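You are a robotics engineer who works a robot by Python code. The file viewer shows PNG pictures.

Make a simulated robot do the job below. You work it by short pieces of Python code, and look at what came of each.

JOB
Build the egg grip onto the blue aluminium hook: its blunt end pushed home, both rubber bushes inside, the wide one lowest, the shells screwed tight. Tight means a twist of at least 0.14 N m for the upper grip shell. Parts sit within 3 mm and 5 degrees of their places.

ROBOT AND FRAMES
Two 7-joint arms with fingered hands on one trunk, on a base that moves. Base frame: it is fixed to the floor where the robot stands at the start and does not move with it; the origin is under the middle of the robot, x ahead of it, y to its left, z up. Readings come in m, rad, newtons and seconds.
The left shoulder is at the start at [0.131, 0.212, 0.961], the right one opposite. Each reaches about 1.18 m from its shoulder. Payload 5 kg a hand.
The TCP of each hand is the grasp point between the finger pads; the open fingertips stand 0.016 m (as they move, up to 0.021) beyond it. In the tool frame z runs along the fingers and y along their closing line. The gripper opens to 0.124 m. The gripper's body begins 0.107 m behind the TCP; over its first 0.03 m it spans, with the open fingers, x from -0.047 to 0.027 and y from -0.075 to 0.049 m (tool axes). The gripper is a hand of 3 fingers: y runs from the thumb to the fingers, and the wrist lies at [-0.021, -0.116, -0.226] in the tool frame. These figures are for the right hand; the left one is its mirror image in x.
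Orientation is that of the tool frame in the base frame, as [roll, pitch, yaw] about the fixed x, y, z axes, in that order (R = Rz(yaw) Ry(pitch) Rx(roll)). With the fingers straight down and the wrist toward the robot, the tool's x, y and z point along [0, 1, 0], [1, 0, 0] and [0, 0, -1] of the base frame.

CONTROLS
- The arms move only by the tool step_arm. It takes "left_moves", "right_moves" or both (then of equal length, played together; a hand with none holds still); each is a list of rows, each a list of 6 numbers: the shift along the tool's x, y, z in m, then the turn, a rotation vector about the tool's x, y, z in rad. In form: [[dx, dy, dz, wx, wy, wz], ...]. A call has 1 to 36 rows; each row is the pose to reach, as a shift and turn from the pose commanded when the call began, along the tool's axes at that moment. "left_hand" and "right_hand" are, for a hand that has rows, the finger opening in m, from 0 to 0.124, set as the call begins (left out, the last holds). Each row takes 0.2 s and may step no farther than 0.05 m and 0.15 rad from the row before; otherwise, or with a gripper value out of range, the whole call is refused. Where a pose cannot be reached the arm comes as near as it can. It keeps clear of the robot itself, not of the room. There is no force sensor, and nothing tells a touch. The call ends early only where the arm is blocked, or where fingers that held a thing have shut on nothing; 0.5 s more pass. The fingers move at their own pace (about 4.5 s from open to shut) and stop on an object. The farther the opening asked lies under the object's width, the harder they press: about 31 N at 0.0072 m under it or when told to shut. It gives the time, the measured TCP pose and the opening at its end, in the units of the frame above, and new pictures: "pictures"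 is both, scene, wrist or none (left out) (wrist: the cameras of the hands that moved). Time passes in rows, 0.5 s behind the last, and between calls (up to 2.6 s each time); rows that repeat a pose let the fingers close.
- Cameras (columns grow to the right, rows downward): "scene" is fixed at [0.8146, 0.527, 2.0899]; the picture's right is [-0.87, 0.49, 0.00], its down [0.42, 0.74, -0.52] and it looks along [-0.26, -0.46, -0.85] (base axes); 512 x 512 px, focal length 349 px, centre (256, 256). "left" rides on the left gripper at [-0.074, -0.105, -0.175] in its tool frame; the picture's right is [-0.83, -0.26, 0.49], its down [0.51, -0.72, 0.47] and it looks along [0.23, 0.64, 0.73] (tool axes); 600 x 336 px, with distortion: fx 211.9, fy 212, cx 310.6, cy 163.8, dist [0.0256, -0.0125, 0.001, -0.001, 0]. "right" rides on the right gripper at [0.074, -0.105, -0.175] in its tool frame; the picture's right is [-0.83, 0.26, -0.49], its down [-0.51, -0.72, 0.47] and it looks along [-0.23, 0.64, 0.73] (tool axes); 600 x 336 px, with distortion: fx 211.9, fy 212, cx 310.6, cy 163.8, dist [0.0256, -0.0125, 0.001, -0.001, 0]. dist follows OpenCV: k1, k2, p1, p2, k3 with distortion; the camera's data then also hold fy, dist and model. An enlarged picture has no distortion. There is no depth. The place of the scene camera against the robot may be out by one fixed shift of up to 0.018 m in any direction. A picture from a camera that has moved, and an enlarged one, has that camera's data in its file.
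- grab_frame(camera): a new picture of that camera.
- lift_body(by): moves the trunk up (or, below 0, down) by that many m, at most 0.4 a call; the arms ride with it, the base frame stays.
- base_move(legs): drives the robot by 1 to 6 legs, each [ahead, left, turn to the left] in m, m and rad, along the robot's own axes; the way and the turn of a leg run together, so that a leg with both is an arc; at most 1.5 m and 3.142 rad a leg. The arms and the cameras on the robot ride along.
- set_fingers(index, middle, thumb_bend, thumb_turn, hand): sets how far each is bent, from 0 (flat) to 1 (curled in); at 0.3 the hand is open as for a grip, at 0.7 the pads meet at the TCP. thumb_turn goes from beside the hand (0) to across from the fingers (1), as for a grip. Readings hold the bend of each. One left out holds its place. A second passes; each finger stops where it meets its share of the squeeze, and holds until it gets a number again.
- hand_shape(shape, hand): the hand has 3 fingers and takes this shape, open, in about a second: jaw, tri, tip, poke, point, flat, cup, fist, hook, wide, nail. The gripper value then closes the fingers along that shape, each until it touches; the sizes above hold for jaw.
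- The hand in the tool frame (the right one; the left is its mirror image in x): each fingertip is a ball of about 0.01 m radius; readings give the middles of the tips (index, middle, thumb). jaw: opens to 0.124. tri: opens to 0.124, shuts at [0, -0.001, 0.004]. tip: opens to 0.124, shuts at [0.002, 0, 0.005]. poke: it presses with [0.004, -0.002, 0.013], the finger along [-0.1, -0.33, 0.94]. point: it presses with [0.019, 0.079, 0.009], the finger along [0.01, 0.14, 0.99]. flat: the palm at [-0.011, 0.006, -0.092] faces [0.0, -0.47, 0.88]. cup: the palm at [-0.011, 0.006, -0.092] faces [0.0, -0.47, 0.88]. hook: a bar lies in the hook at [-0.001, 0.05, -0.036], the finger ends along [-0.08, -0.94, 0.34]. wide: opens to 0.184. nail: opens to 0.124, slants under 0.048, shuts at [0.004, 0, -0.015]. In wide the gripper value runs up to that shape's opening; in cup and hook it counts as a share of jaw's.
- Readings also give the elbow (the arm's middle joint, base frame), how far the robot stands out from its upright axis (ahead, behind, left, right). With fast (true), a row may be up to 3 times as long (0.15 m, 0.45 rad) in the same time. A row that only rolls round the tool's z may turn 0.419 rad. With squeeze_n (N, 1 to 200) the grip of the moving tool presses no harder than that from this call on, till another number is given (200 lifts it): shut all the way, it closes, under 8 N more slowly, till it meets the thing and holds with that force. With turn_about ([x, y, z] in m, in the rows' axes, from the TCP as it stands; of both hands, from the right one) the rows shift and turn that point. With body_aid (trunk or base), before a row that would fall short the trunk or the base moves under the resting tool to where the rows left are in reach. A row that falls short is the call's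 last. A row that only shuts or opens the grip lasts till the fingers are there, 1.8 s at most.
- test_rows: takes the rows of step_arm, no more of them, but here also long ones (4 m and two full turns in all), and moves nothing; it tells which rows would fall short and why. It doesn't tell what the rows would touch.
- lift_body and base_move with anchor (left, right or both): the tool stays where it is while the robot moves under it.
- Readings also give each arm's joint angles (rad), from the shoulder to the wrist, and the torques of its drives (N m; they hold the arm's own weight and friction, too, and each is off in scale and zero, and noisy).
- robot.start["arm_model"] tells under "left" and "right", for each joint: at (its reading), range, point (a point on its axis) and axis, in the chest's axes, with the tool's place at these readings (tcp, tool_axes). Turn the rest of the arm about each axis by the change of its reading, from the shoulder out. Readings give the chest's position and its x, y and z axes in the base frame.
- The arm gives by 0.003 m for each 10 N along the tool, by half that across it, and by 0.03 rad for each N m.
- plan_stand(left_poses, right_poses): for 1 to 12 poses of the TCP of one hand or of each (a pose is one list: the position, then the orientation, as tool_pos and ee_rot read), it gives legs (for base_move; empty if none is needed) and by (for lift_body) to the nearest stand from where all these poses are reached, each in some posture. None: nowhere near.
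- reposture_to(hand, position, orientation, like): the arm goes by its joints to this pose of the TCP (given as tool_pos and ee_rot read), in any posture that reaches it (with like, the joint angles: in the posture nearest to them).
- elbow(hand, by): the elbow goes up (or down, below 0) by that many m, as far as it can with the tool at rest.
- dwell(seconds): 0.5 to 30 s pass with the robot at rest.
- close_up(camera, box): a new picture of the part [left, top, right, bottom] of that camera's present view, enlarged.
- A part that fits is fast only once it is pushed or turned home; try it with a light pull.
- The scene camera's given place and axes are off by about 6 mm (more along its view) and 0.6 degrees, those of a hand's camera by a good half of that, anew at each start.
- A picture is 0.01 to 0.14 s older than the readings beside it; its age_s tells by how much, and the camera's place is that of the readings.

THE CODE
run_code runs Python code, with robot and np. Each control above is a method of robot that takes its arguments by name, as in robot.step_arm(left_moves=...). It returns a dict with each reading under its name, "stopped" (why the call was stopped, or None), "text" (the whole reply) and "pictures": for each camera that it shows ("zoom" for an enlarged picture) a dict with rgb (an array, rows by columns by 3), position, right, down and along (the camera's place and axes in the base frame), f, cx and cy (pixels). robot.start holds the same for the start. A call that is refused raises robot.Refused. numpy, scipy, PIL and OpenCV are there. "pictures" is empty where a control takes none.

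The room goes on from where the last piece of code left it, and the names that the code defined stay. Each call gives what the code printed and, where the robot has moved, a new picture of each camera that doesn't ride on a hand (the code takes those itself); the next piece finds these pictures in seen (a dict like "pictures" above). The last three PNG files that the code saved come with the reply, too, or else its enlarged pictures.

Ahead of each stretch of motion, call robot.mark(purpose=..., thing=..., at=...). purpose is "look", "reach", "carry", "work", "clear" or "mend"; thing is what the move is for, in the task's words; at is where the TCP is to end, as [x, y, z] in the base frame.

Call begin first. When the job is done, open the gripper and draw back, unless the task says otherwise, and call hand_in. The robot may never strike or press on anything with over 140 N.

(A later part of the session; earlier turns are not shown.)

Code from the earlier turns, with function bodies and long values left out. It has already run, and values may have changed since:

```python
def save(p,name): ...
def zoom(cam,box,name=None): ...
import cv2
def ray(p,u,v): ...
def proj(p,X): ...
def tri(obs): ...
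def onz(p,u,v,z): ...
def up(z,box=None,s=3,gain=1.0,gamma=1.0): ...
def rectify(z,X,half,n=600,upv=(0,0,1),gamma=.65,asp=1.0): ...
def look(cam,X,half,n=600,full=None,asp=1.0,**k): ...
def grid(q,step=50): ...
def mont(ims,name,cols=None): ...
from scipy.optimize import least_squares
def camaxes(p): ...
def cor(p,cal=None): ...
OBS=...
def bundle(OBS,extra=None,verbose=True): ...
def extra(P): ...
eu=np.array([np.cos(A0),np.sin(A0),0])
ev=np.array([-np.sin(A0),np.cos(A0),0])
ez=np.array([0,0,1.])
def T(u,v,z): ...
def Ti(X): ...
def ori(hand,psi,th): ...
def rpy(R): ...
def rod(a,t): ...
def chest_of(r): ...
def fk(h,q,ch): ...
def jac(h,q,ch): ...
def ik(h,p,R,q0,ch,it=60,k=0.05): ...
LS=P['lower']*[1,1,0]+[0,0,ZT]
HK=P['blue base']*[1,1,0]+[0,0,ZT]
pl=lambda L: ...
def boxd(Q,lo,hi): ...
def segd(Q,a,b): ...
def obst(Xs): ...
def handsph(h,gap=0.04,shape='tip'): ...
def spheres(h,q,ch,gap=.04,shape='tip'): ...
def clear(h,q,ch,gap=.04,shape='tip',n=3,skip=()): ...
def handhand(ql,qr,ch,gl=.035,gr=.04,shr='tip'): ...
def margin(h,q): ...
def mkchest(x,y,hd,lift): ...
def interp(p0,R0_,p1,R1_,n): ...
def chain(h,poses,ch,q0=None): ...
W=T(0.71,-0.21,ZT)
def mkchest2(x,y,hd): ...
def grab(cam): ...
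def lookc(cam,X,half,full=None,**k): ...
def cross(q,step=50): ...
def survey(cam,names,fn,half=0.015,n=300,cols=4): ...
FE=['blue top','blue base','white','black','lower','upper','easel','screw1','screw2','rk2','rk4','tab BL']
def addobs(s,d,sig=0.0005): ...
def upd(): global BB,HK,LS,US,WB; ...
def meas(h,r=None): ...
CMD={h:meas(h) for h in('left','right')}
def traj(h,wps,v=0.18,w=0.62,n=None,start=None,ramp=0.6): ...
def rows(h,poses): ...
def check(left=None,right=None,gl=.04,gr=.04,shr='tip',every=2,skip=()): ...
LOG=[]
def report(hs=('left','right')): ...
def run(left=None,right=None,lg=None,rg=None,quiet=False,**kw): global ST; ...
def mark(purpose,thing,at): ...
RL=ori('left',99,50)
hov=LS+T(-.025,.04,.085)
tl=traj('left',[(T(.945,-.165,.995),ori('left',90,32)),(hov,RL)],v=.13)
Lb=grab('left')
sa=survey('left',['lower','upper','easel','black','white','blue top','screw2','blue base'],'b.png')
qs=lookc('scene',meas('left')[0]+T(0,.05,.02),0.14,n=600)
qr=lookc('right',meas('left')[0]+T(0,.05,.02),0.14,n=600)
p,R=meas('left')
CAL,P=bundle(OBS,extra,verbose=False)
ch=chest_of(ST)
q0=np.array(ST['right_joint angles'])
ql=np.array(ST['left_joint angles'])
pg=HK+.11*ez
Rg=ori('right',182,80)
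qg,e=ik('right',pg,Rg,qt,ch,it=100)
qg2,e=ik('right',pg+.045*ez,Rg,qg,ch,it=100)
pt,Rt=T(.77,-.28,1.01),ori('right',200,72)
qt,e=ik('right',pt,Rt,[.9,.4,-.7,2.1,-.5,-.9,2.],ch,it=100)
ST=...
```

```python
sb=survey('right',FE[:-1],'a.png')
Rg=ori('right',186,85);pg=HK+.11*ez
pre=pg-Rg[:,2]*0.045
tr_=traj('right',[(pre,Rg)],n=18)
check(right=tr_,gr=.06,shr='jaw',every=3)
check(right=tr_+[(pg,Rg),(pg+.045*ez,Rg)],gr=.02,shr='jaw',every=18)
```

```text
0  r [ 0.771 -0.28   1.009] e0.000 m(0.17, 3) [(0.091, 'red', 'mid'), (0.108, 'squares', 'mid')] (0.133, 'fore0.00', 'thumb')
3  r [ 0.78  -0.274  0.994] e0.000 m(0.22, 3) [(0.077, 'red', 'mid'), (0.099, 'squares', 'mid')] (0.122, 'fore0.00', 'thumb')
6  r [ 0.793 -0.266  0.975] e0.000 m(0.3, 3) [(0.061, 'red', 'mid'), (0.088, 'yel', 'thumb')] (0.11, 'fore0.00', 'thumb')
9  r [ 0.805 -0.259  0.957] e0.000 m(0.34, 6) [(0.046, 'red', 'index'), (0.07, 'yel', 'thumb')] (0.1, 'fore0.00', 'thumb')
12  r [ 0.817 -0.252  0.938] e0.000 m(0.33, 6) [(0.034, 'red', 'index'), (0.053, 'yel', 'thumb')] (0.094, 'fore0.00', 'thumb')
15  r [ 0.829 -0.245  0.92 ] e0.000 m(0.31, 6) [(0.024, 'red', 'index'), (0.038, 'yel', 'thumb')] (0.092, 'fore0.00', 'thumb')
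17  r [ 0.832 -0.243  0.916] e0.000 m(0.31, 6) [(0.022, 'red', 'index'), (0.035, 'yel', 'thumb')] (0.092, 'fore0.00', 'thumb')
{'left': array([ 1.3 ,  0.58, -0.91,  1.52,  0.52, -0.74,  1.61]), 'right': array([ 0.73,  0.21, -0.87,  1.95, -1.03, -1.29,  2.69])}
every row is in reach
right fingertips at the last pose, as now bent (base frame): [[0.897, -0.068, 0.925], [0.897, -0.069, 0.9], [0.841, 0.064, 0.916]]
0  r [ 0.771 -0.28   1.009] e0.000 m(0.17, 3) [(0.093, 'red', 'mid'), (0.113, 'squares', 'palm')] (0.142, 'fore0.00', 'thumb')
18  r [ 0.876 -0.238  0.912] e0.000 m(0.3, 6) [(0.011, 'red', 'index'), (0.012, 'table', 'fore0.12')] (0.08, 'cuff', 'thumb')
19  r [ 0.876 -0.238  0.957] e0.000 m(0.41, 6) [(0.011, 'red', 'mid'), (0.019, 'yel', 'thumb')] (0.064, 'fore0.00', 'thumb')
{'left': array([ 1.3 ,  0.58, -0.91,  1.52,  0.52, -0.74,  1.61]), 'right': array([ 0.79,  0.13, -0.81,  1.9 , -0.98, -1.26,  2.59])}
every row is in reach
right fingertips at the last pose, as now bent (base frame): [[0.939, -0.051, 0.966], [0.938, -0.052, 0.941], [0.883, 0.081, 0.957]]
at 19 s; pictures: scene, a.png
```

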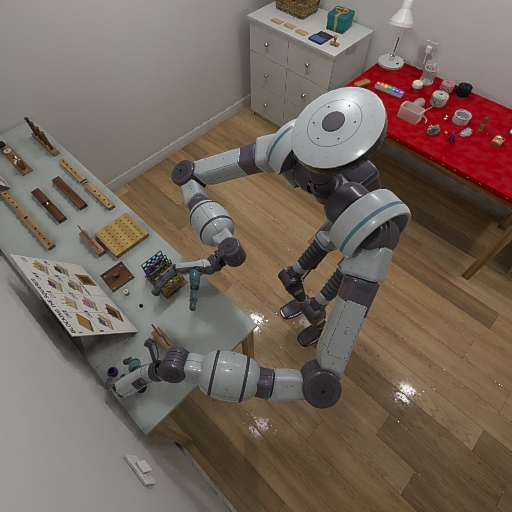

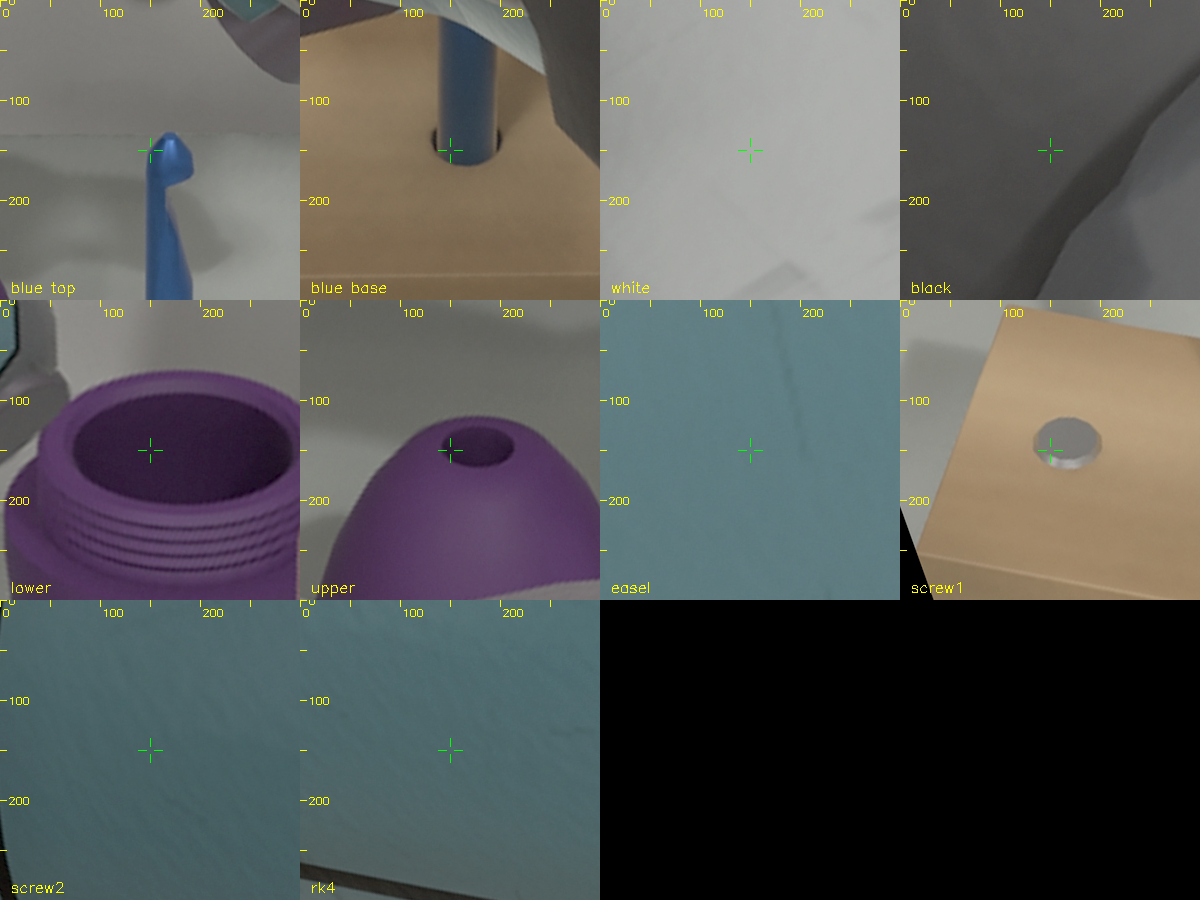

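```python
addobs(sb,{'blue top':(170,135),'blue base':(167,141),'lower':(183,143),'upper':(178,146),'screw1':(167,139)})
def vkey(p): return (p['cam'],)+tuple(np.round(p['position'],4))
def bundle2(OBS,extra=None,verbose=True):
    names=list(OBS); X0=np.array([P[n] if n in P else tri([(cor(o[0]),o[1],o[2]) for o in OBS[n]])[0] for n in names])
    cams=['left','right','scene'];views=[];I=[];Cc=[];Vv=[];O=[];D=[];Ms=[];S=[]
    for i,n in enumerate(names):
        for o in OBS[n]:
            p=o[0];k=vkey(p)
            if k not in views:views.append(k)
            oo,d=ray(p,o[1],o[2]);I.append(i);Cc.append(cams.index(p['cam']));Vv.append(views.index(k));O.append(oo);D.append(d);Ms.append(camaxes(p));S.append(.0004 if p['cam']=='scene' or n.startswith(('tab','sw')) else .00025)
    I,Cc,Vv,O,D,Ms,S=map(np.array,(I,Cc,Vv,O,D,Ms,S));nv=len(views)
    pri=np.r_[[.002]*3,[.005]*3,[.002]*3,[.005]*3,[.01]*3,[.007]*3,([.0005]*3+[.0012]*3)*nv]
    def res(x):
        c=x[:18].reshape(3,6)[Cc]+x[18:18+6*nv].reshape(-1,6)[Vv];X=x[18+6*nv:].reshape(-1,3)
        w=np.einsum('nij,nj->ni',Ms,c[:,3:]);d2=D+np.cross(w,D)+.5*np.cross(w,np.cross(w,D))
        r=np.cross(X[I]-O-np.einsum('nij,nj->ni',Ms,c[:,:3]),d2)/S[:,None]
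        return np.r_[r.ravel(),x[:18+6*nv]/pri,extra(dict(zip(names,X))) if extra else []]
    s=least_squares(res,np.r_[CAL['left'],CAL['right'],CAL['scene'],np.zeros(6*nv),X0.ravel()],x_scale=0.001)
    x=s.x;cal=dict(zip(cams,x[:18].reshape(3,6)));PP=dict(zip(names,x[18+6*nv:].reshape(-1,3)))
    if verbose:
        print(cal,s.cost,len(I))
        for k,v in zip(views,x[18:18+6*nv].reshape(-1,6)):print(k[0],np.round(v*1000,1))
    return cal,PP
CAL,P=bundle2(OBS,extra);upd()
Rg=ori('right',186,78);pg=HK*[1,1,0]+.916*ez
pre=pg-Rg[:,2]*0.05
tr_=traj('right',[(pre,Rg)],n=18)
check(right=tr_+[(pg,Rg),(pg+.045*ez,Rg)],gr=.02,shr='jaw',every=18)
run(right=tr_,rg=0.022)
sb=survey('right',FE[:-1],'a.png');save(up(grab('right'),s=1.5),'b.png')
```

```text
{'left': array([ 0.0004, -0.    , -0.0022, -0.004 , -0.0017,  0.0053]), 'right': array([ 0.0019, -0.0003, -0.0013, -0.0016,  0.0061, -0.0035]), 'scene': array([-0.0128, -0.0095,  0.0022, -0.0009,  0.0009,  0.0088])} 29.423556079612382 78
left [ 0.1 -0.2 -0.1 -0.2  0.  -0.1]
right [ 0.3 -0.1 -0.7  1.   0.7  0. ]
scene [-0.  -0.   0.  -0.   0.   0.3]
left [-0.3 -0.1 -0.   0.3 -0.3  0.5]
right [-0.3 -0.3  0.8 -0.6  0.5  0.2]
right [ 0.2  0.3 -0.2 -0.5 -0.8 -0.4]
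left [ 0.1  0.2  0.  -0.3  0.2 -0.1]
blue top [0.9056 0.0124 0.9563] [ 0.8737 -0.2385  0.9563]
blue base [0.9062 0.0125 0.8355] [ 0.8743 -0.2385  0.8355]
white [ 0.9714 -0.2847  0.8228] [ 0.8548 -0.5422  0.8228]
black [ 0.941  -0.2026  0.8132] [ 0.8483 -0.4549  0.8132]
lower [ 1.117  -0.003   0.8349] [ 1.0726 -0.3117  0.8349]
upper [1.0507 0.0926 0.8343] [ 1.0353 -0.2015  0.8343]
rk4b [ 0.9131 -0.0744  0.8013] [ 0.8569 -0.3239  0.8013]
0  r [ 0.771 -0.28   1.009] e0.000 m(0.17, 3) [(0.093, 'red', 'mid'), (0.113, 'squares', 'palm')] (0.142, 'fore0.00', 'thumb')
18  r [ 0.874 -0.238  0.916] e0.000 m(0.46, 6) [(0.011, 'red', 'index'), (0.019, 'yel', 'thumb')] (0.08, 'cuff', 'thumb')
19  r [ 0.874 -0.238  0.961] e0.000 m(0.52, 1) [(0.012, 'red', 'mid'), (0.02, 'yel', 'thumb')] (0.062, 'fore0.00', 'thumb')
{'left': array([ 1.3 ,  0.58, -0.91,  1.52,  0.52, -0.74,  1.61]), 'right': array([ 0.82,  0.12, -0.8 ,  1.94, -0.87, -1.35,  2.44])}
every row is in reach
right fingertips at the last pose, as now bent (base frame): [[0.938, -0.051, 0.969], [0.935, -0.054, 0.944], [0.881, 0.08, 0.961]]
t 23.1 stopped None chest [0.204, -0.0403, 1.2516]
left T [ 1.0494 -0.2727  0.8852] err mm [ 0.5 -1.3 -1.8] rot [-0.0024  0.     -0.0035] gap 0.0518 bend [0.53, 0.93, 0.54, 1.0]
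   tips [[-0.0011, 0.036, 0.0053], [0.0133, -0.0061, -0.0566], [0.0004, -0.0373, 0.0022]] 
   q [1.299, 0.578, -0.913, 1.522, 0.522, -0.742, 1.609] tau [47.39, 4.63, 24.17, 11.0, -0.21, 1.34, -0.34]
right T [ 0.8267 -0.245   0.9249] err mm [ 1.  -1.4 -1.5] rot [0.0011 0.0045 0.0006] gap 0.0218 bend [0.63, 0.63, 0.63, 1.0]
   tips [[0.0074, 0.0205, 0.005], [-0.0153, 0.0211, 0.0046], [-0.0001, -0.0214, 0.0028]] 
   q [0.967, 0.347, -1.101, 2.014, -0.766, -1.58, 2.697] tau [23.3, -2.06, 11.86, 9.96, -1.32, 0.65, 0.06]
at 23 s; pictures: scene, a.png, b.png
```

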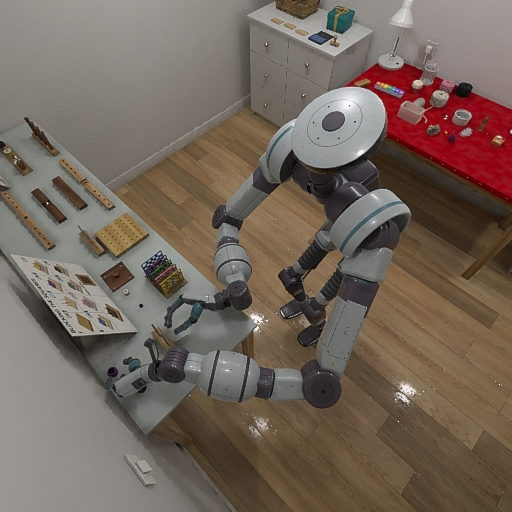

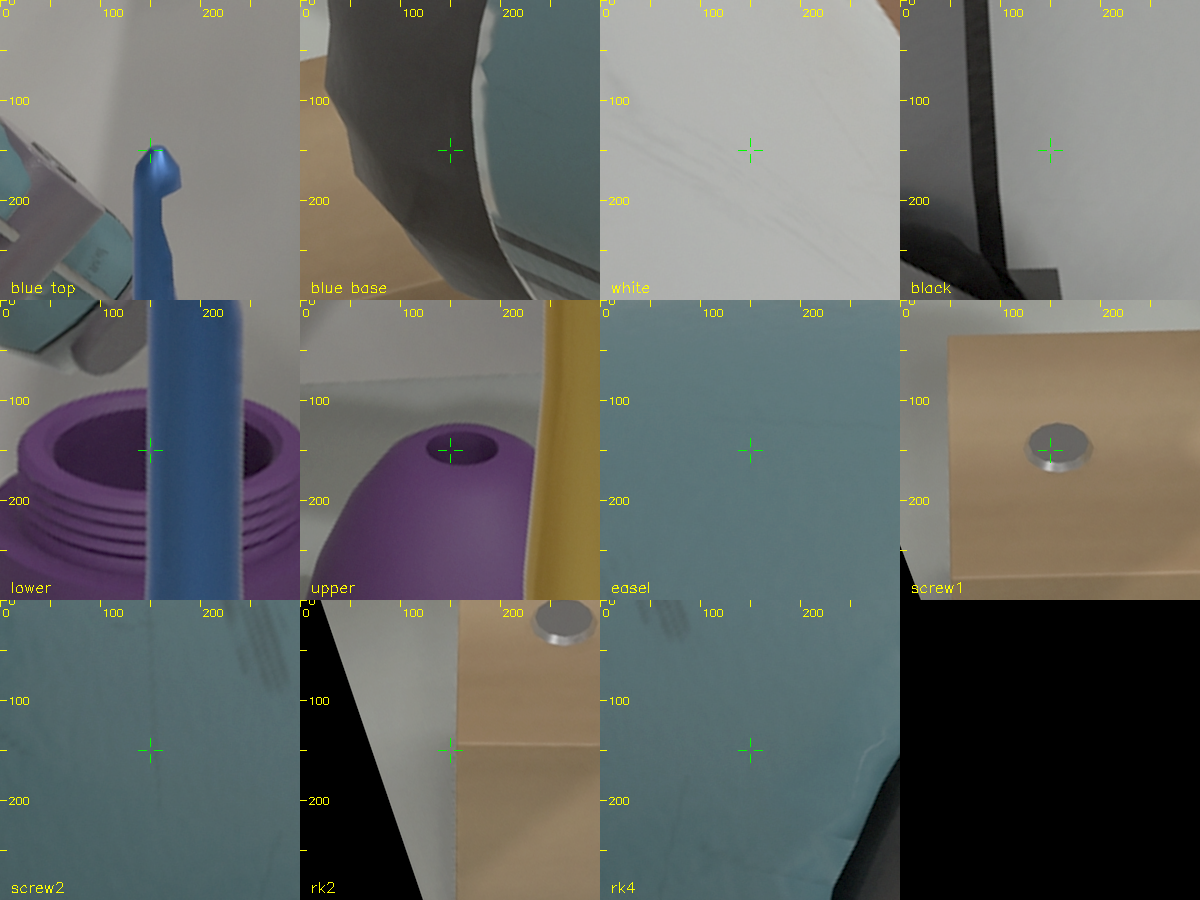

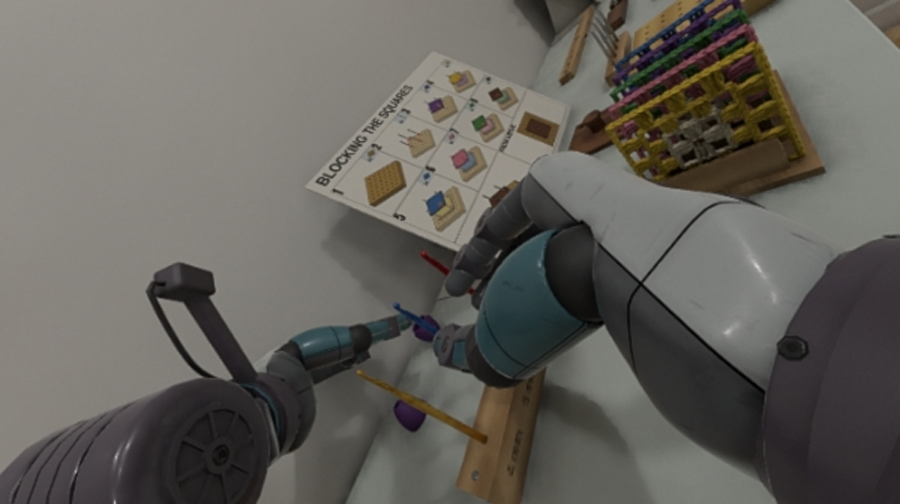

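```python
addobs(sb,{'blue top':(158,146),'lower':(163,146),'upper':(162,148),'screw1':(158,144),'rk2':(157,143)})
CAL,P=bundle2(OBS,extra,False);print(CAL);upd()
OFF={'left':T(.0003,-.001,-.0015),'right':T(.0012,-.0008,-.001)}
hk=(P['blue top']*2+P['blue base'])/3;hk[2]=.916
pg=hk-Rg[:,2]*0.002-OFF['right']
run(right=traj('right',[(pg,Rg)],v=.07))
q=lookc('right',hk+.01*ez,0.04,n=500);qs=lookc('scene',hk,0.05,n=500);mont([cross(q),cross(qs)],'a.png')
p,R=meas('right');print('hook in tool',R.T@(hk-p))
```

```text
{'left': array([ 0.0004,  0.    , -0.0025, -0.0041, -0.0012,  0.0056]), 'right': array([ 0.0023, -0.0003, -0.0018, -0.0023,  0.0056, -0.0035]), 'scene': array([-0.0131, -0.0094,  0.0018, -0.0005,  0.0013,  0.0088])}
blue top [0.9054 0.0122 0.9564] [ 0.8735 -0.2386  0.9564]
blue base [0.9059 0.0124 0.8356] [ 0.874  -0.2385  0.8356]
white [ 0.971  -0.285   0.8229] [ 0.8544 -0.5423  0.8229]
black [ 0.9406 -0.2028  0.8133] [ 0.8478 -0.455   0.8133]
lower [ 1.1166 -0.0032  0.835 ] [ 1.0722 -0.3118  0.835 ]
upper [1.0504 0.0925 0.8343] [ 1.035  -0.2015  0.8343]
rk4b [ 0.9127 -0.0745  0.8014] [ 0.8565 -0.324   0.8014]
t 24.9 stopped None chest [0.2037, -0.0404, 1.252]
left T [ 1.0492 -0.2727  0.8854] err mm [ 0.3 -1.3 -1.6] rot [-0.0024  0.     -0.0055] gap 0.0518 bend [0.53, 0.93, 0.54, 1.0]
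   tips [[-0.0011, 0.036, 0.0053], [0.0133, -0.0061, -0.0566], [0.0004, -0.0373, 0.0022]] 
   q [1.299, 0.578, -0.913, 1.522, 0.52, -0.742, 1.609] tau [47.87, 5.95, 24.46, 10.81, -0.14, 1.29, -0.48]
right T [ 0.8696 -0.2377  0.9171] err mm [-0.9  0.3 -0.3] rot [ 0.0033 -0.0003  0.0004] gap 0.0218 bend [0.63, 0.63, 0.63, 1.0]
   tips [[0.0074, 0.0205, 0.005], [-0.0153, 0.0211, 0.0046], [-0.0001, -0.0214, 0.0028]] 
   q [1.005, 0.298, -1.089, 1.899, -0.749, -1.525, 2.721] tau [26.15, -3.37, 12.0, 9.28, -1.31, 0.78, 0.01]
hook in tool [-0.0003  0.0013  0.0041]
at 25 s; pictures: scene, a.png
```

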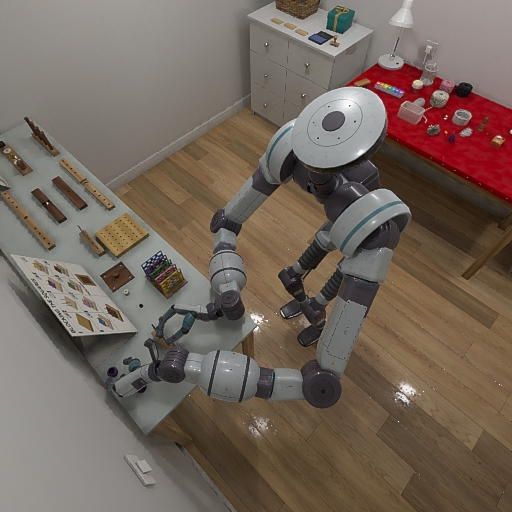

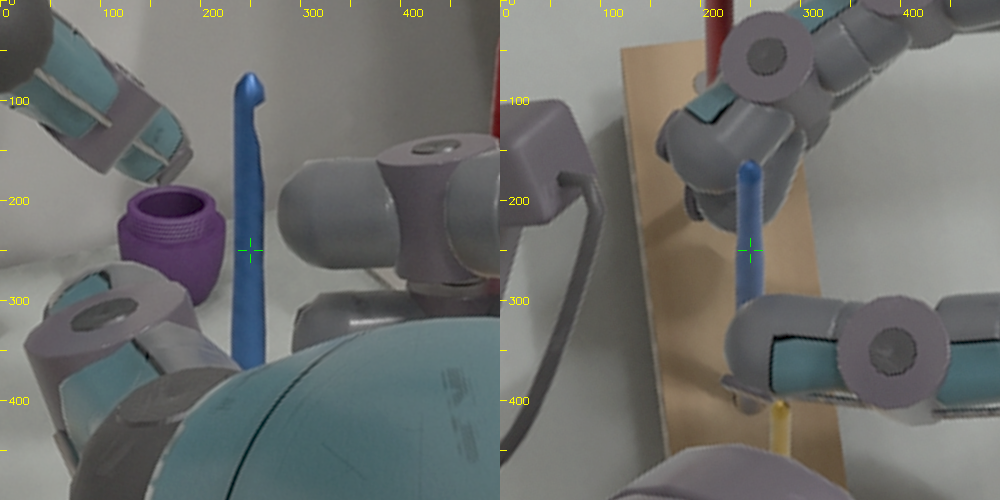

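```python
pg2=CMD['right'][0]+Rg[:,2]*0.001+Rg[:,1]*0.001
run(right=[(pg2,Rg)]*7,rg=0.0)
q=lookc('right',hk+.01*ez,0.04,n=500);qs=lookc('scene',hk,0.05,n=500);mont([cross(q),cross(qs)],'a.png')
p,R=meas('right');print('hook in tool',R.T@(hk-p))
```

```text
t 26.7 stopped None chest [0.2049, -0.04, 1.2511]
left T [ 1.05   -0.2725  0.8847] err mm [ 1.1 -1.1 -2.3] rot [-0.0024  0.     -0.0035] gap 0.0518 bend [0.53, 0.93, 0.54, 1.0]
   tips [[-0.0011, 0.036, 0.0053], [0.0133, -0.0061, -0.0566], [0.0004, -0.0373, 0.0022]] 
   q [1.299, 0.578, -0.913, 1.522, 0.52, -0.74, 1.609] tau [46.52, 5.45, 22.93, 11.2, -0.29, 1.2, -0.47]
right T [ 0.8758 -0.2388  0.9169] err mm [ 4.3  0.1 -0.3] rot [ 0.0012  0.0015 -0.0004] gap 0.0019 bend [0.71, 0.7, 0.69, 1.0]
   tips [[0.0081, 0.0042, 0.0041], [-0.0149, 0.0093, 0.0044], [0.0002, -0.0084, 0.001]] 
   q [1.011, 0.297, -1.086, 1.89, -0.745, -1.52, 2.721] tau [24.63, -2.52, 10.16, 10.22, -1.19, -0.02, 0.18]
hook in tool [-0.0013 -0.0004 -0.0019]
at 27 s; pictures: scene, a.png
```

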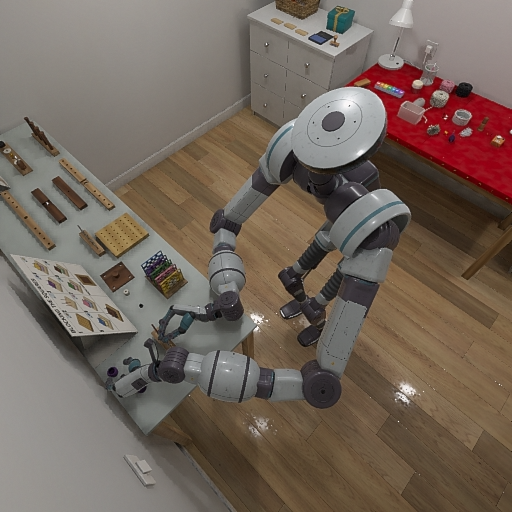

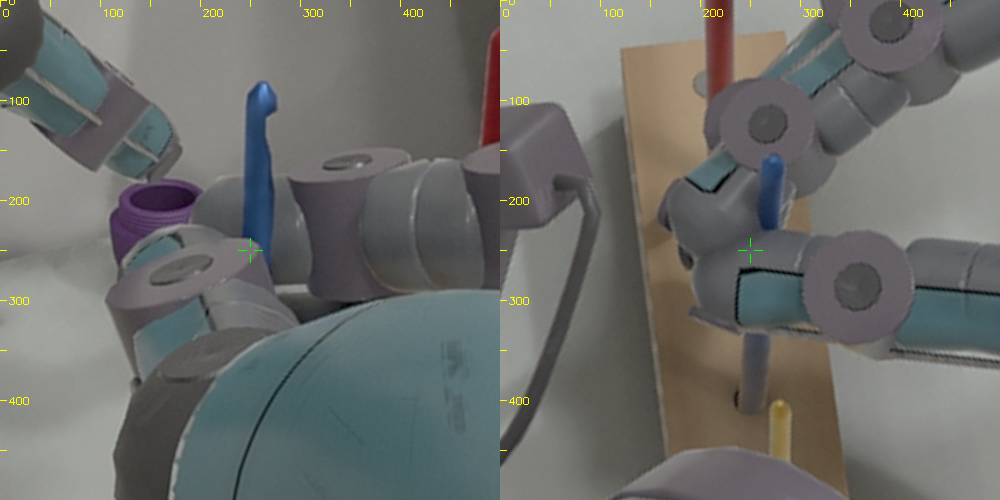

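```python
SIG=np.array([.6,.7,.4,.4,.1,.1,.08])
def wrench(h,r1,tau0,full=False):
    q=np.array(r1[h+'_joint angles']);J=jac(h,q,chest_of(r1));d=np.array(r1[h+'_joint torques'])-np.array(tau0)
    A=(J.T if full else J[:3].T)/SIG[:,None];f=np.linalg.lstsq(A,d/SIG,rcond=None)[0]
    B=np.stack([eu,ev,ez]);C=np.linalg.inv(A.T@A)[:3,:3]
    return Ti(f[:3]),np.sqrt(2*np.diag(B@C@B.T))
print('force exerted by hand',wrench('right',LOG[-1][1],LOG[-2][1]['right_joint torques']))
for i in range(3):
    r=robot.grab_frame(camera='right');print(r.get('clock'),r.get('right_joint torques'),r.get('right_tool_pos'),r.get('right_finger_gap'))
print(r.keys())
qs=lookc('scene',hk,0.028,n=800);q=lookc('right',hk-.03*ez,0.08,n=800);mont([qs,q],'a.png')
```

```text
force exerted by hand (array([-7.0989, -0.2369, -0.4607]), array([1.2627, 0.5322, 0.4787]))
None None None None
None None None None
None None None None
dict_keys(['stopped', 'text', 'taken', 'pictures'])
at 27 s; pictures: a.png
```

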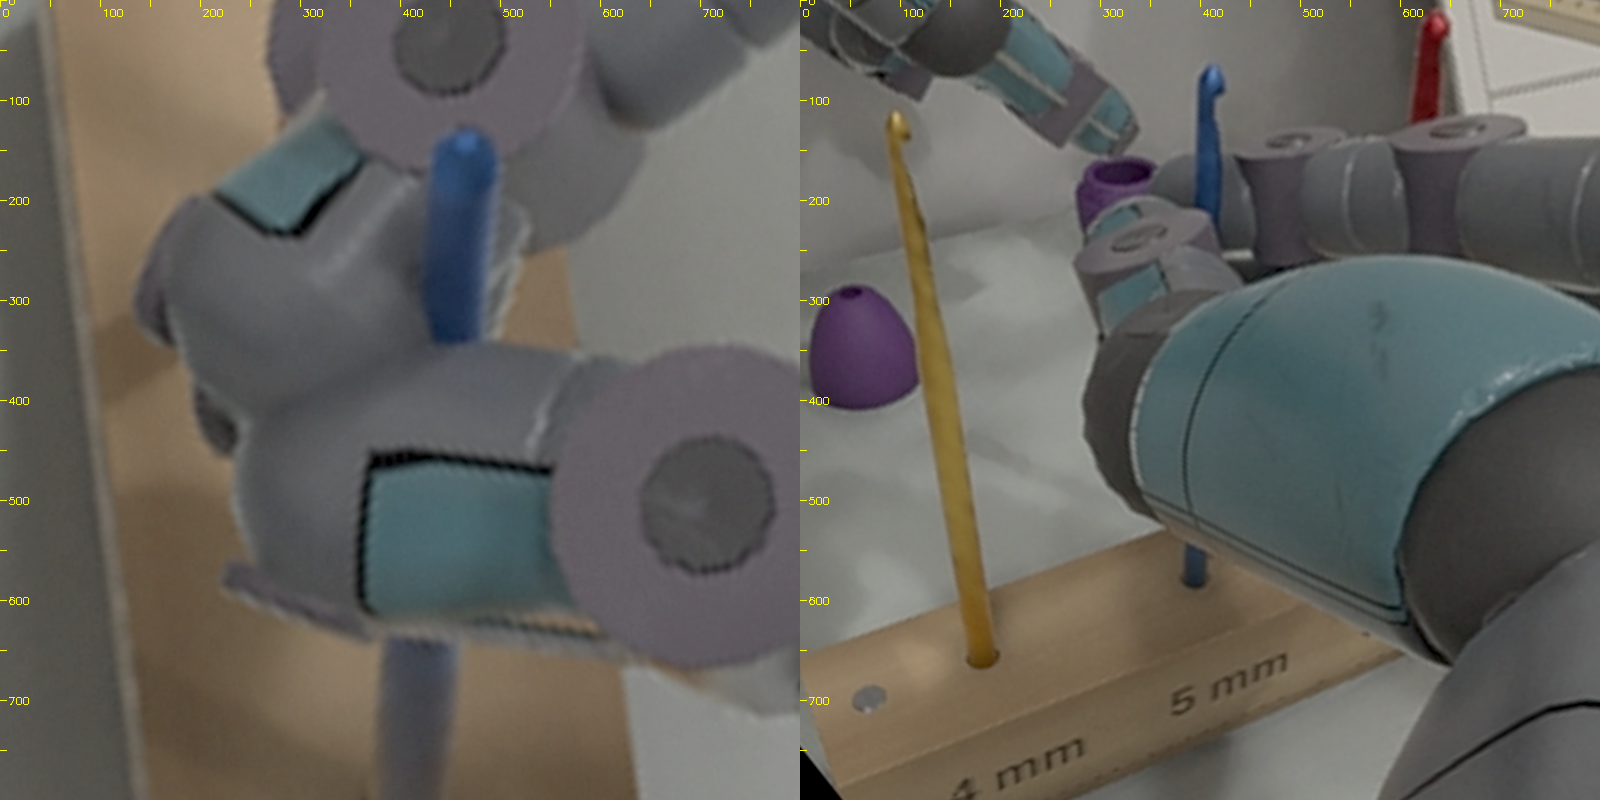

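```python
mark('carry','blue aluminium hook',W+.12*ez)
pg3=CMD['right'][0]+T(.0062,.0005,0)
run(right=[(CMD['right'][0]*.5+pg3*.5,Rg),(pg3,Rg),(pg3+.002*ez,Rg),(pg3+.006*ez,Rg)])
print('force exerted by hand',wrench('right',ST,LOG[-3][1]['right_joint torques']))
qs=lookc('scene',hk,0.035,n=600);q=lookc('right',hk-.02*ez,0.08,n=600);mont([cross(qs),cross(q)],'a.png')
```

```text
t 28.0 stopped None chest [0.2053, -0.04, 1.2509]
left T [ 1.0507 -0.2717  0.885 ] err mm [ 1.8 -0.3 -2. ] rot [-0.0024  0.     -0.0055] gap 0.0518 bend [0.53, 0.93, 0.54, 1.0]
   tips [[-0.0011, 0.036, 0.0053], [0.0133, -0.0061, -0.0566], [0.0004, -0.0373, 0.0022]] 
   q [1.299, 0.578, -0.913, 1.522, 0.522, -0.742, 1.609] tau [47.6, 6.48, 24.25, 11.33, -0.17, 1.2, -0.42]
right T [ 0.8809 -0.2383  0.9202] err mm [ 3.2 -0.  -3. ] rot [0.0048 0.0018 0.0002] gap 0.0 bend [0.71, 0.71, 0.71, 1.0]
   tips [[0.0097, 0.0036, 0.0034], [-0.0145, 0.0056, 0.003], [-0.002, -0.0022, 0.0004]] 
   q [1.025, 0.29, -1.086, 1.881, -0.733, -1.52, 2.721] tau [28.51, -3.16, 13.48, 11.57, -2.48, 0.41, 0.3]
force exerted by hand (array([-3.7625, -1.6156,  4.5031]), array([1.2661, 0.5306, 0.4783]))
at 28 s; pictures: scene, a.png
```

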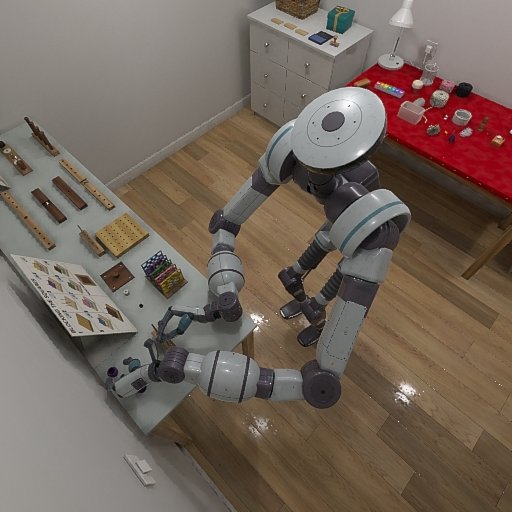

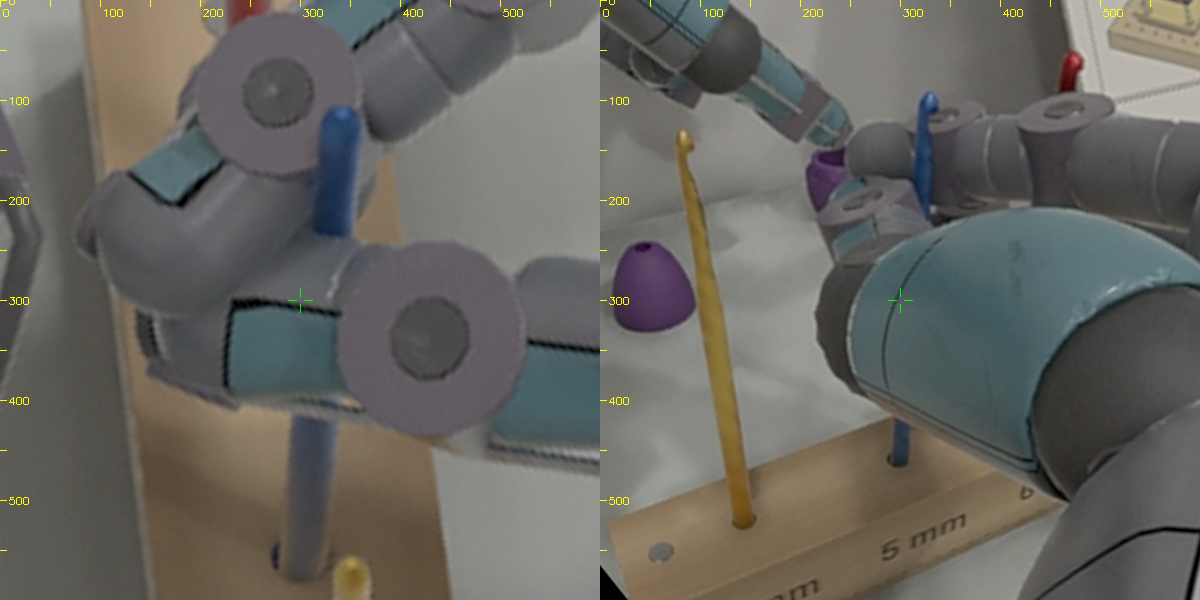

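```python
Rg=ori('right',186,88)
pg=T(.8735,-.2386,.921)-Rg[:,2]*0.005
mark('mend','blue aluminium hook',pg)
tr_=[CMD['right']]+traj('right',[(pg,Rg)],n=7)
ch=chest_of(ST);qq=np.array(ST['right_joint angles']);qq,e=ik('right',pg,Rg,qq,ch,k=0);cl=clear('right',qq,ch,.018,'jaw');print(qq,cl)
t=robot.test_rows(right_moves=rows('right',tr_))['text'];print(t)
if 'every row is in reach' in t and dict((k,d) for d,k,_ in cl).get('table',1)>0.012:
    run(right=tr_,rg=0.016)
    hk=T(.8735,-.2386,.921)
    qs=lookc('scene',hk,0.035,n=700);q=lookc('right',hk+.01*ez,0.035,n=700);mont([cross(qs),cross(q)],'a.png')
    q2=lookc('right',hk-.03*ez,0.08,n=700);save(q2,'b.png')
```

```text
[ 0.9873  0.3089 -1.1205  1.8533 -0.9098 -1.4611  2.906 ] [(0.013, 'red', 'index'), (0.019, 'table', 'fore0.12'), (0.021, 'yel', 'thumb')]
every row is in reach
right fingertips at the last pose, as now bent (base frame): [[0.906, 0.008, 0.931], [0.905, 0.007, 0.906], [0.9, 0.012, 0.919]]
t 31.0 stopped None chest [0.2047, -0.04, 1.2505]
left T [ 1.0491 -0.2728  0.8847] err mm [ 0.2 -1.4 -2.3] rot [-0.0024  0.     -0.0035] gap 0.0518 bend [0.53, 0.93, 0.54, 1.0]
   tips [[-0.0011, 0.036, 0.0053], [0.0133, -0.0061, -0.0566], [0.0004, -0.0373, 0.0022]] 
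   q [1.299, 0.578, -0.913, 1.522, 0.522, -0.742, 1.609] tau [48.38, 5.91, 24.26, 10.4, -0.22, 1.14, -0.38]
right T [ 0.8684 -0.2388  0.9202] err mm [-0.1  0.3 -1. ] rot [0.0018 0.     0.0047] gap 0.0152 bend [0.65, 0.65, 0.65, 1.0]
   tips [[0.0095, 0.0164, 0.0055], [-0.0156, 0.0165, 0.0052], [-0.0013, -0.018, 0.0028]] 
   q [0.901, 0.264, -1.014, 1.852, -0.965, -1.372, 2.845] tau [24.85, -3.89, 10.44, 9.75, -1.25, 0.6, 0.1]
at 31 s; pictures: scene, a.png, b.png
```

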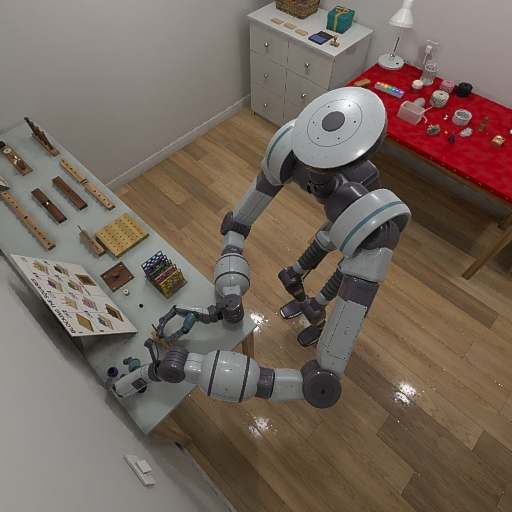

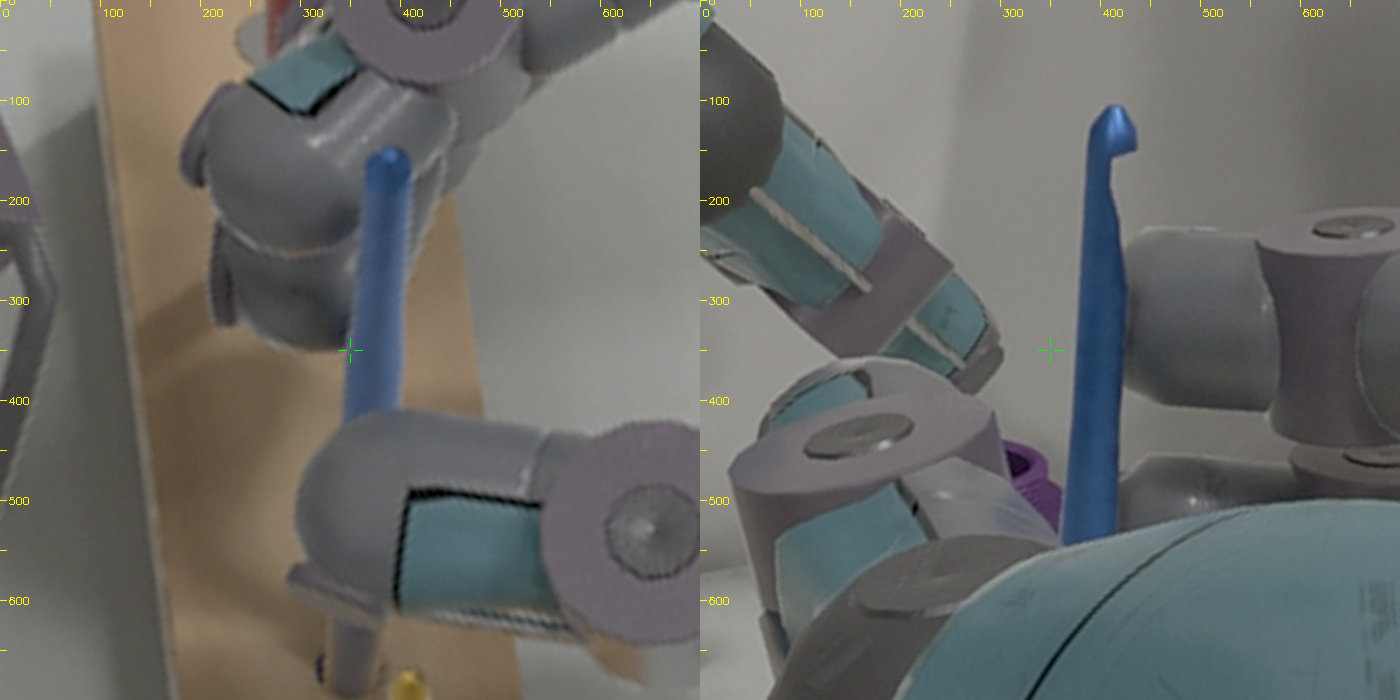

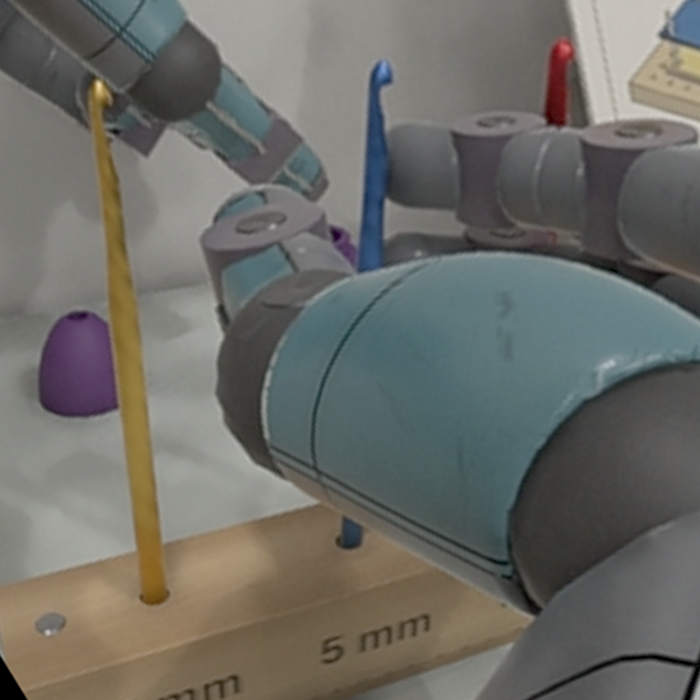

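```python
p,R=meas('right');tips=[p+R@np.array(t) for t in ST['right_fingertips']]
print('scene',proj(cor(qs),tips),'\nright',proj(cor(q),tips))
top,e_=tri([(cor(qs),389,163),(cor(q),414,107)]);print(Ti(top),e_,R.T@(top-p))
base=P['blue base']+(top-P['blue base'])*[.1,.1,0]
for z in(.930,.919,.905):
    X=base+(top-base)*(z-base[2])/(top[2]-base[2]);print(z,R.T@(X-p))
def draw(qv,pts,r=None,col=(0,255,0),im=None):
    im=grid(qv) if im is None else im
    for X in pts:
        uv=proj(cor(qv),X);rr=2 if r is None else int(r*qv['f']/np.linalg.norm(X-qv['position']))
        cv2.circle(im,(int(round(uv[0])),int(round(uv[1]))),rr,col,1,cv2.LINE_AA)
    return im
mont([draw(qs,tips,.009),draw(q,tips,.009)],'a.png')
```

```text
scene [[305.5338 174.2073]
 [318.1743 272.3909]
 [414.8009 518.2497]] 
right [[479.3787 337.1061]
 [480.8645 561.8505]
 [198.541  505.933 ]]
[ 0.869  -0.243   0.9562] [0.0002 0.0002] [ 0.0359  0.0041 -0.0012]
0.93 [0.0098 0.0034 0.0008]
0.919 [-0.0011  0.0031  0.0016]
0.905 [-0.0151  0.0028  0.0027]
at 31 s; pictures: a.png
```

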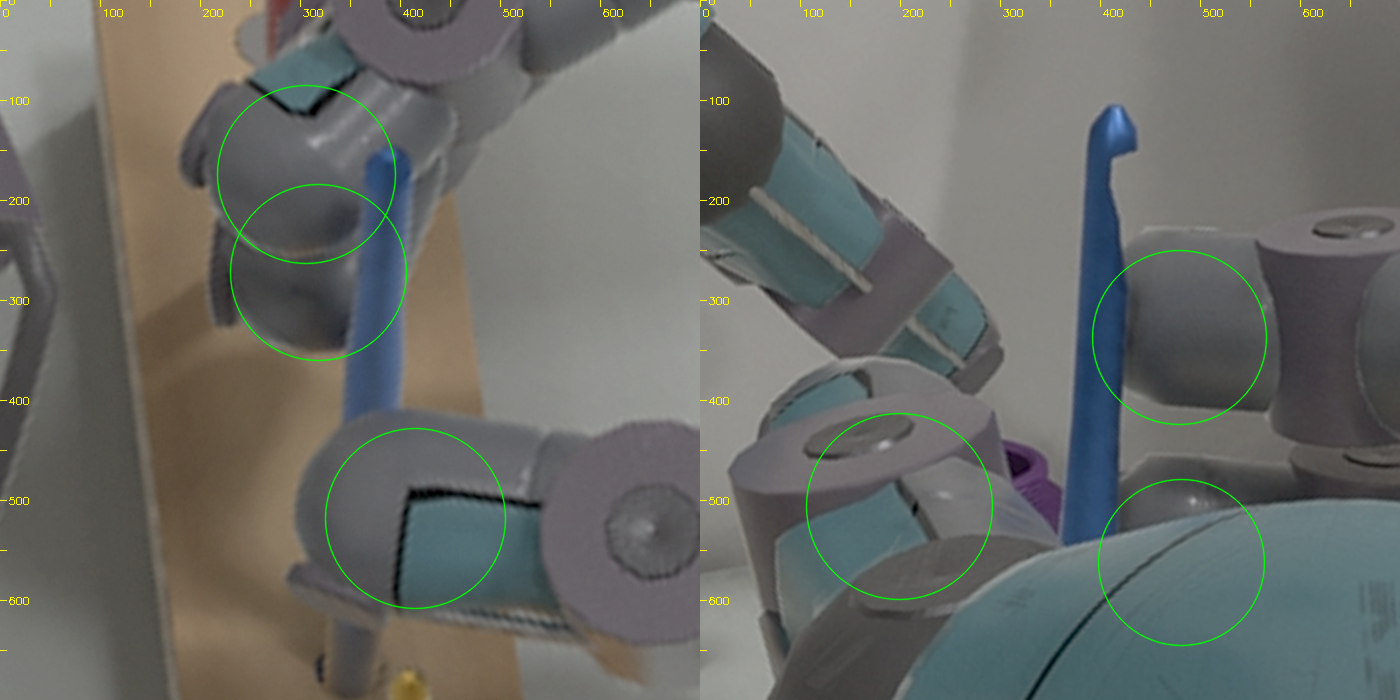

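```python
Rg=ori('right',186,89.5)
pg=CMD['right'][0]+Rg@np.array([.0015,.0035,-.0033])
run(right=traj('right',[(pg,Rg)],n=3))
def hookview():
    global qs,q
    qs=lookc('scene',hk,0.035,n=700);q=lookc('right',hk+.01*ez,0.035,n=700)
    p,R=meas('right');tips=[p+R@np.array(t) for t in ST['right_fingertips']]
    mont([draw(qs,tips),draw(q,tips)],'a.png')
hookview()
```

```text
t 31.8 stopped None chest [0.2045, -0.04, 1.2505]
left T [ 1.049  -0.2727  0.8848] err mm [ 0.1 -1.3 -2.2] rot [-0.0024  0.     -0.0055] gap 0.0518 bend [0.53, 0.93, 0.54, 1.0]
   tips [[-0.0011, 0.036, 0.0053], [0.0133, -0.0061, -0.0566], [0.0004, -0.0373, 0.0022]] 
   q [1.299, 0.578, -0.913, 1.522, 0.522, -0.742, 1.609] tau [45.73, 5.16, 23.53, 11.09, -0.36, 1.08, -0.57]
right T [ 0.8651 -0.2427  0.9221] err mm [-0.5  0.2 -0.6] rot [-0.0009  0.003   0.0046] gap 0.0152 bend [0.65, 0.65, 0.65, 1.0]
   tips [[0.0095, 0.0164, 0.0055], [-0.0156, 0.0165, 0.0052], [-0.0013, -0.018, 0.0028]] 
   q [0.895, 0.274, -1.016, 1.855, -0.988, -1.363, 2.869] tau [24.3, -3.13, 10.25, 10.25, -1.39, 0.73, 0.05]
at 32 s; pictures: scene, a.png
```

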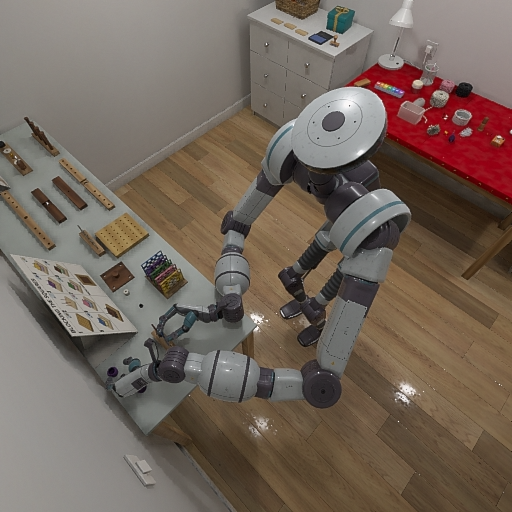

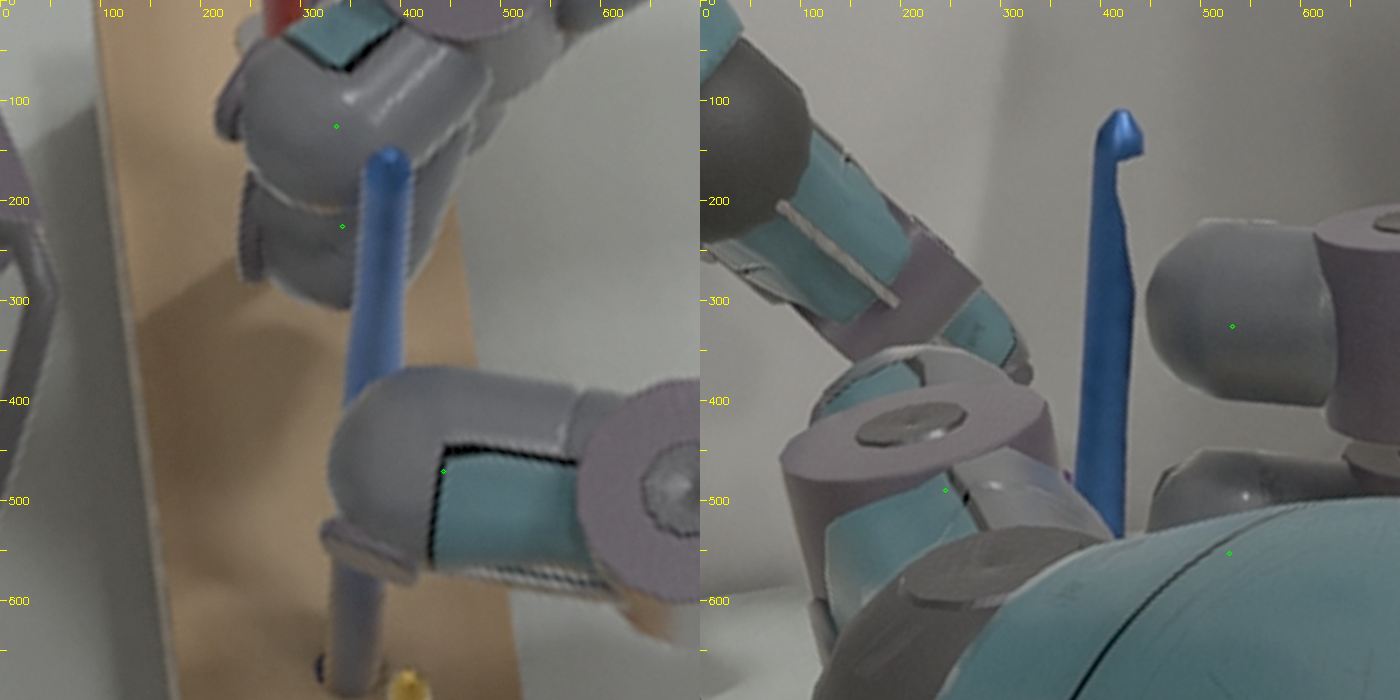

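```python
tau0=np.mean([LOG[-1][1]['right_joint torques'],LOG[-2][1]['right_joint torques']],0)
run(right=[CMD['right']]*3,rg=0.0,squeeze_n=7)
print(wrench('right',ST,tau0));hookview()
```

```text
t 33.4 stopped None chest [0.2046, -0.0399, 1.2505]
left T [ 1.049  -0.2727  0.8847] err mm [ 0.1 -1.2 -2.3] rot [-0.0024  0.     -0.0055] gap 0.0518 bend [0.53, 0.93, 0.54, 1.0]
   tips [[-0.0011, 0.036, 0.0053], [0.0133, -0.0061, -0.0566], [0.0004, -0.0373, 0.0022]] 
   q [1.299, 0.578, -0.913, 1.522, 0.522, -0.742, 1.609] tau [46.27, 5.7, 24.44, 11.11, -0.07, 1.12, -0.45]
right T [ 0.8653 -0.2424  0.9221] err mm [-0.3  0.6 -0.6] rot [-0.0009  0.003   0.0046] gap 0.0024 bend [0.7, 0.7, 0.68, 1.0]
   tips [[0.0088, 0.0091, 0.0058], [-0.0164, 0.0089, 0.0053], [0.0, -0.012, 0.0031]] 
   q [0.895, 0.272, -1.016, 1.854, -0.988, -1.363, 2.869] tau [23.79, -2.62, 10.4, 9.96, -1.28, 0.57, 0.08]
(array([-0.6534, -0.2641, -0.3635]), array([1.2576, 0.5261, 0.4638]))
at 33 s; pictures: scene, a.png
```

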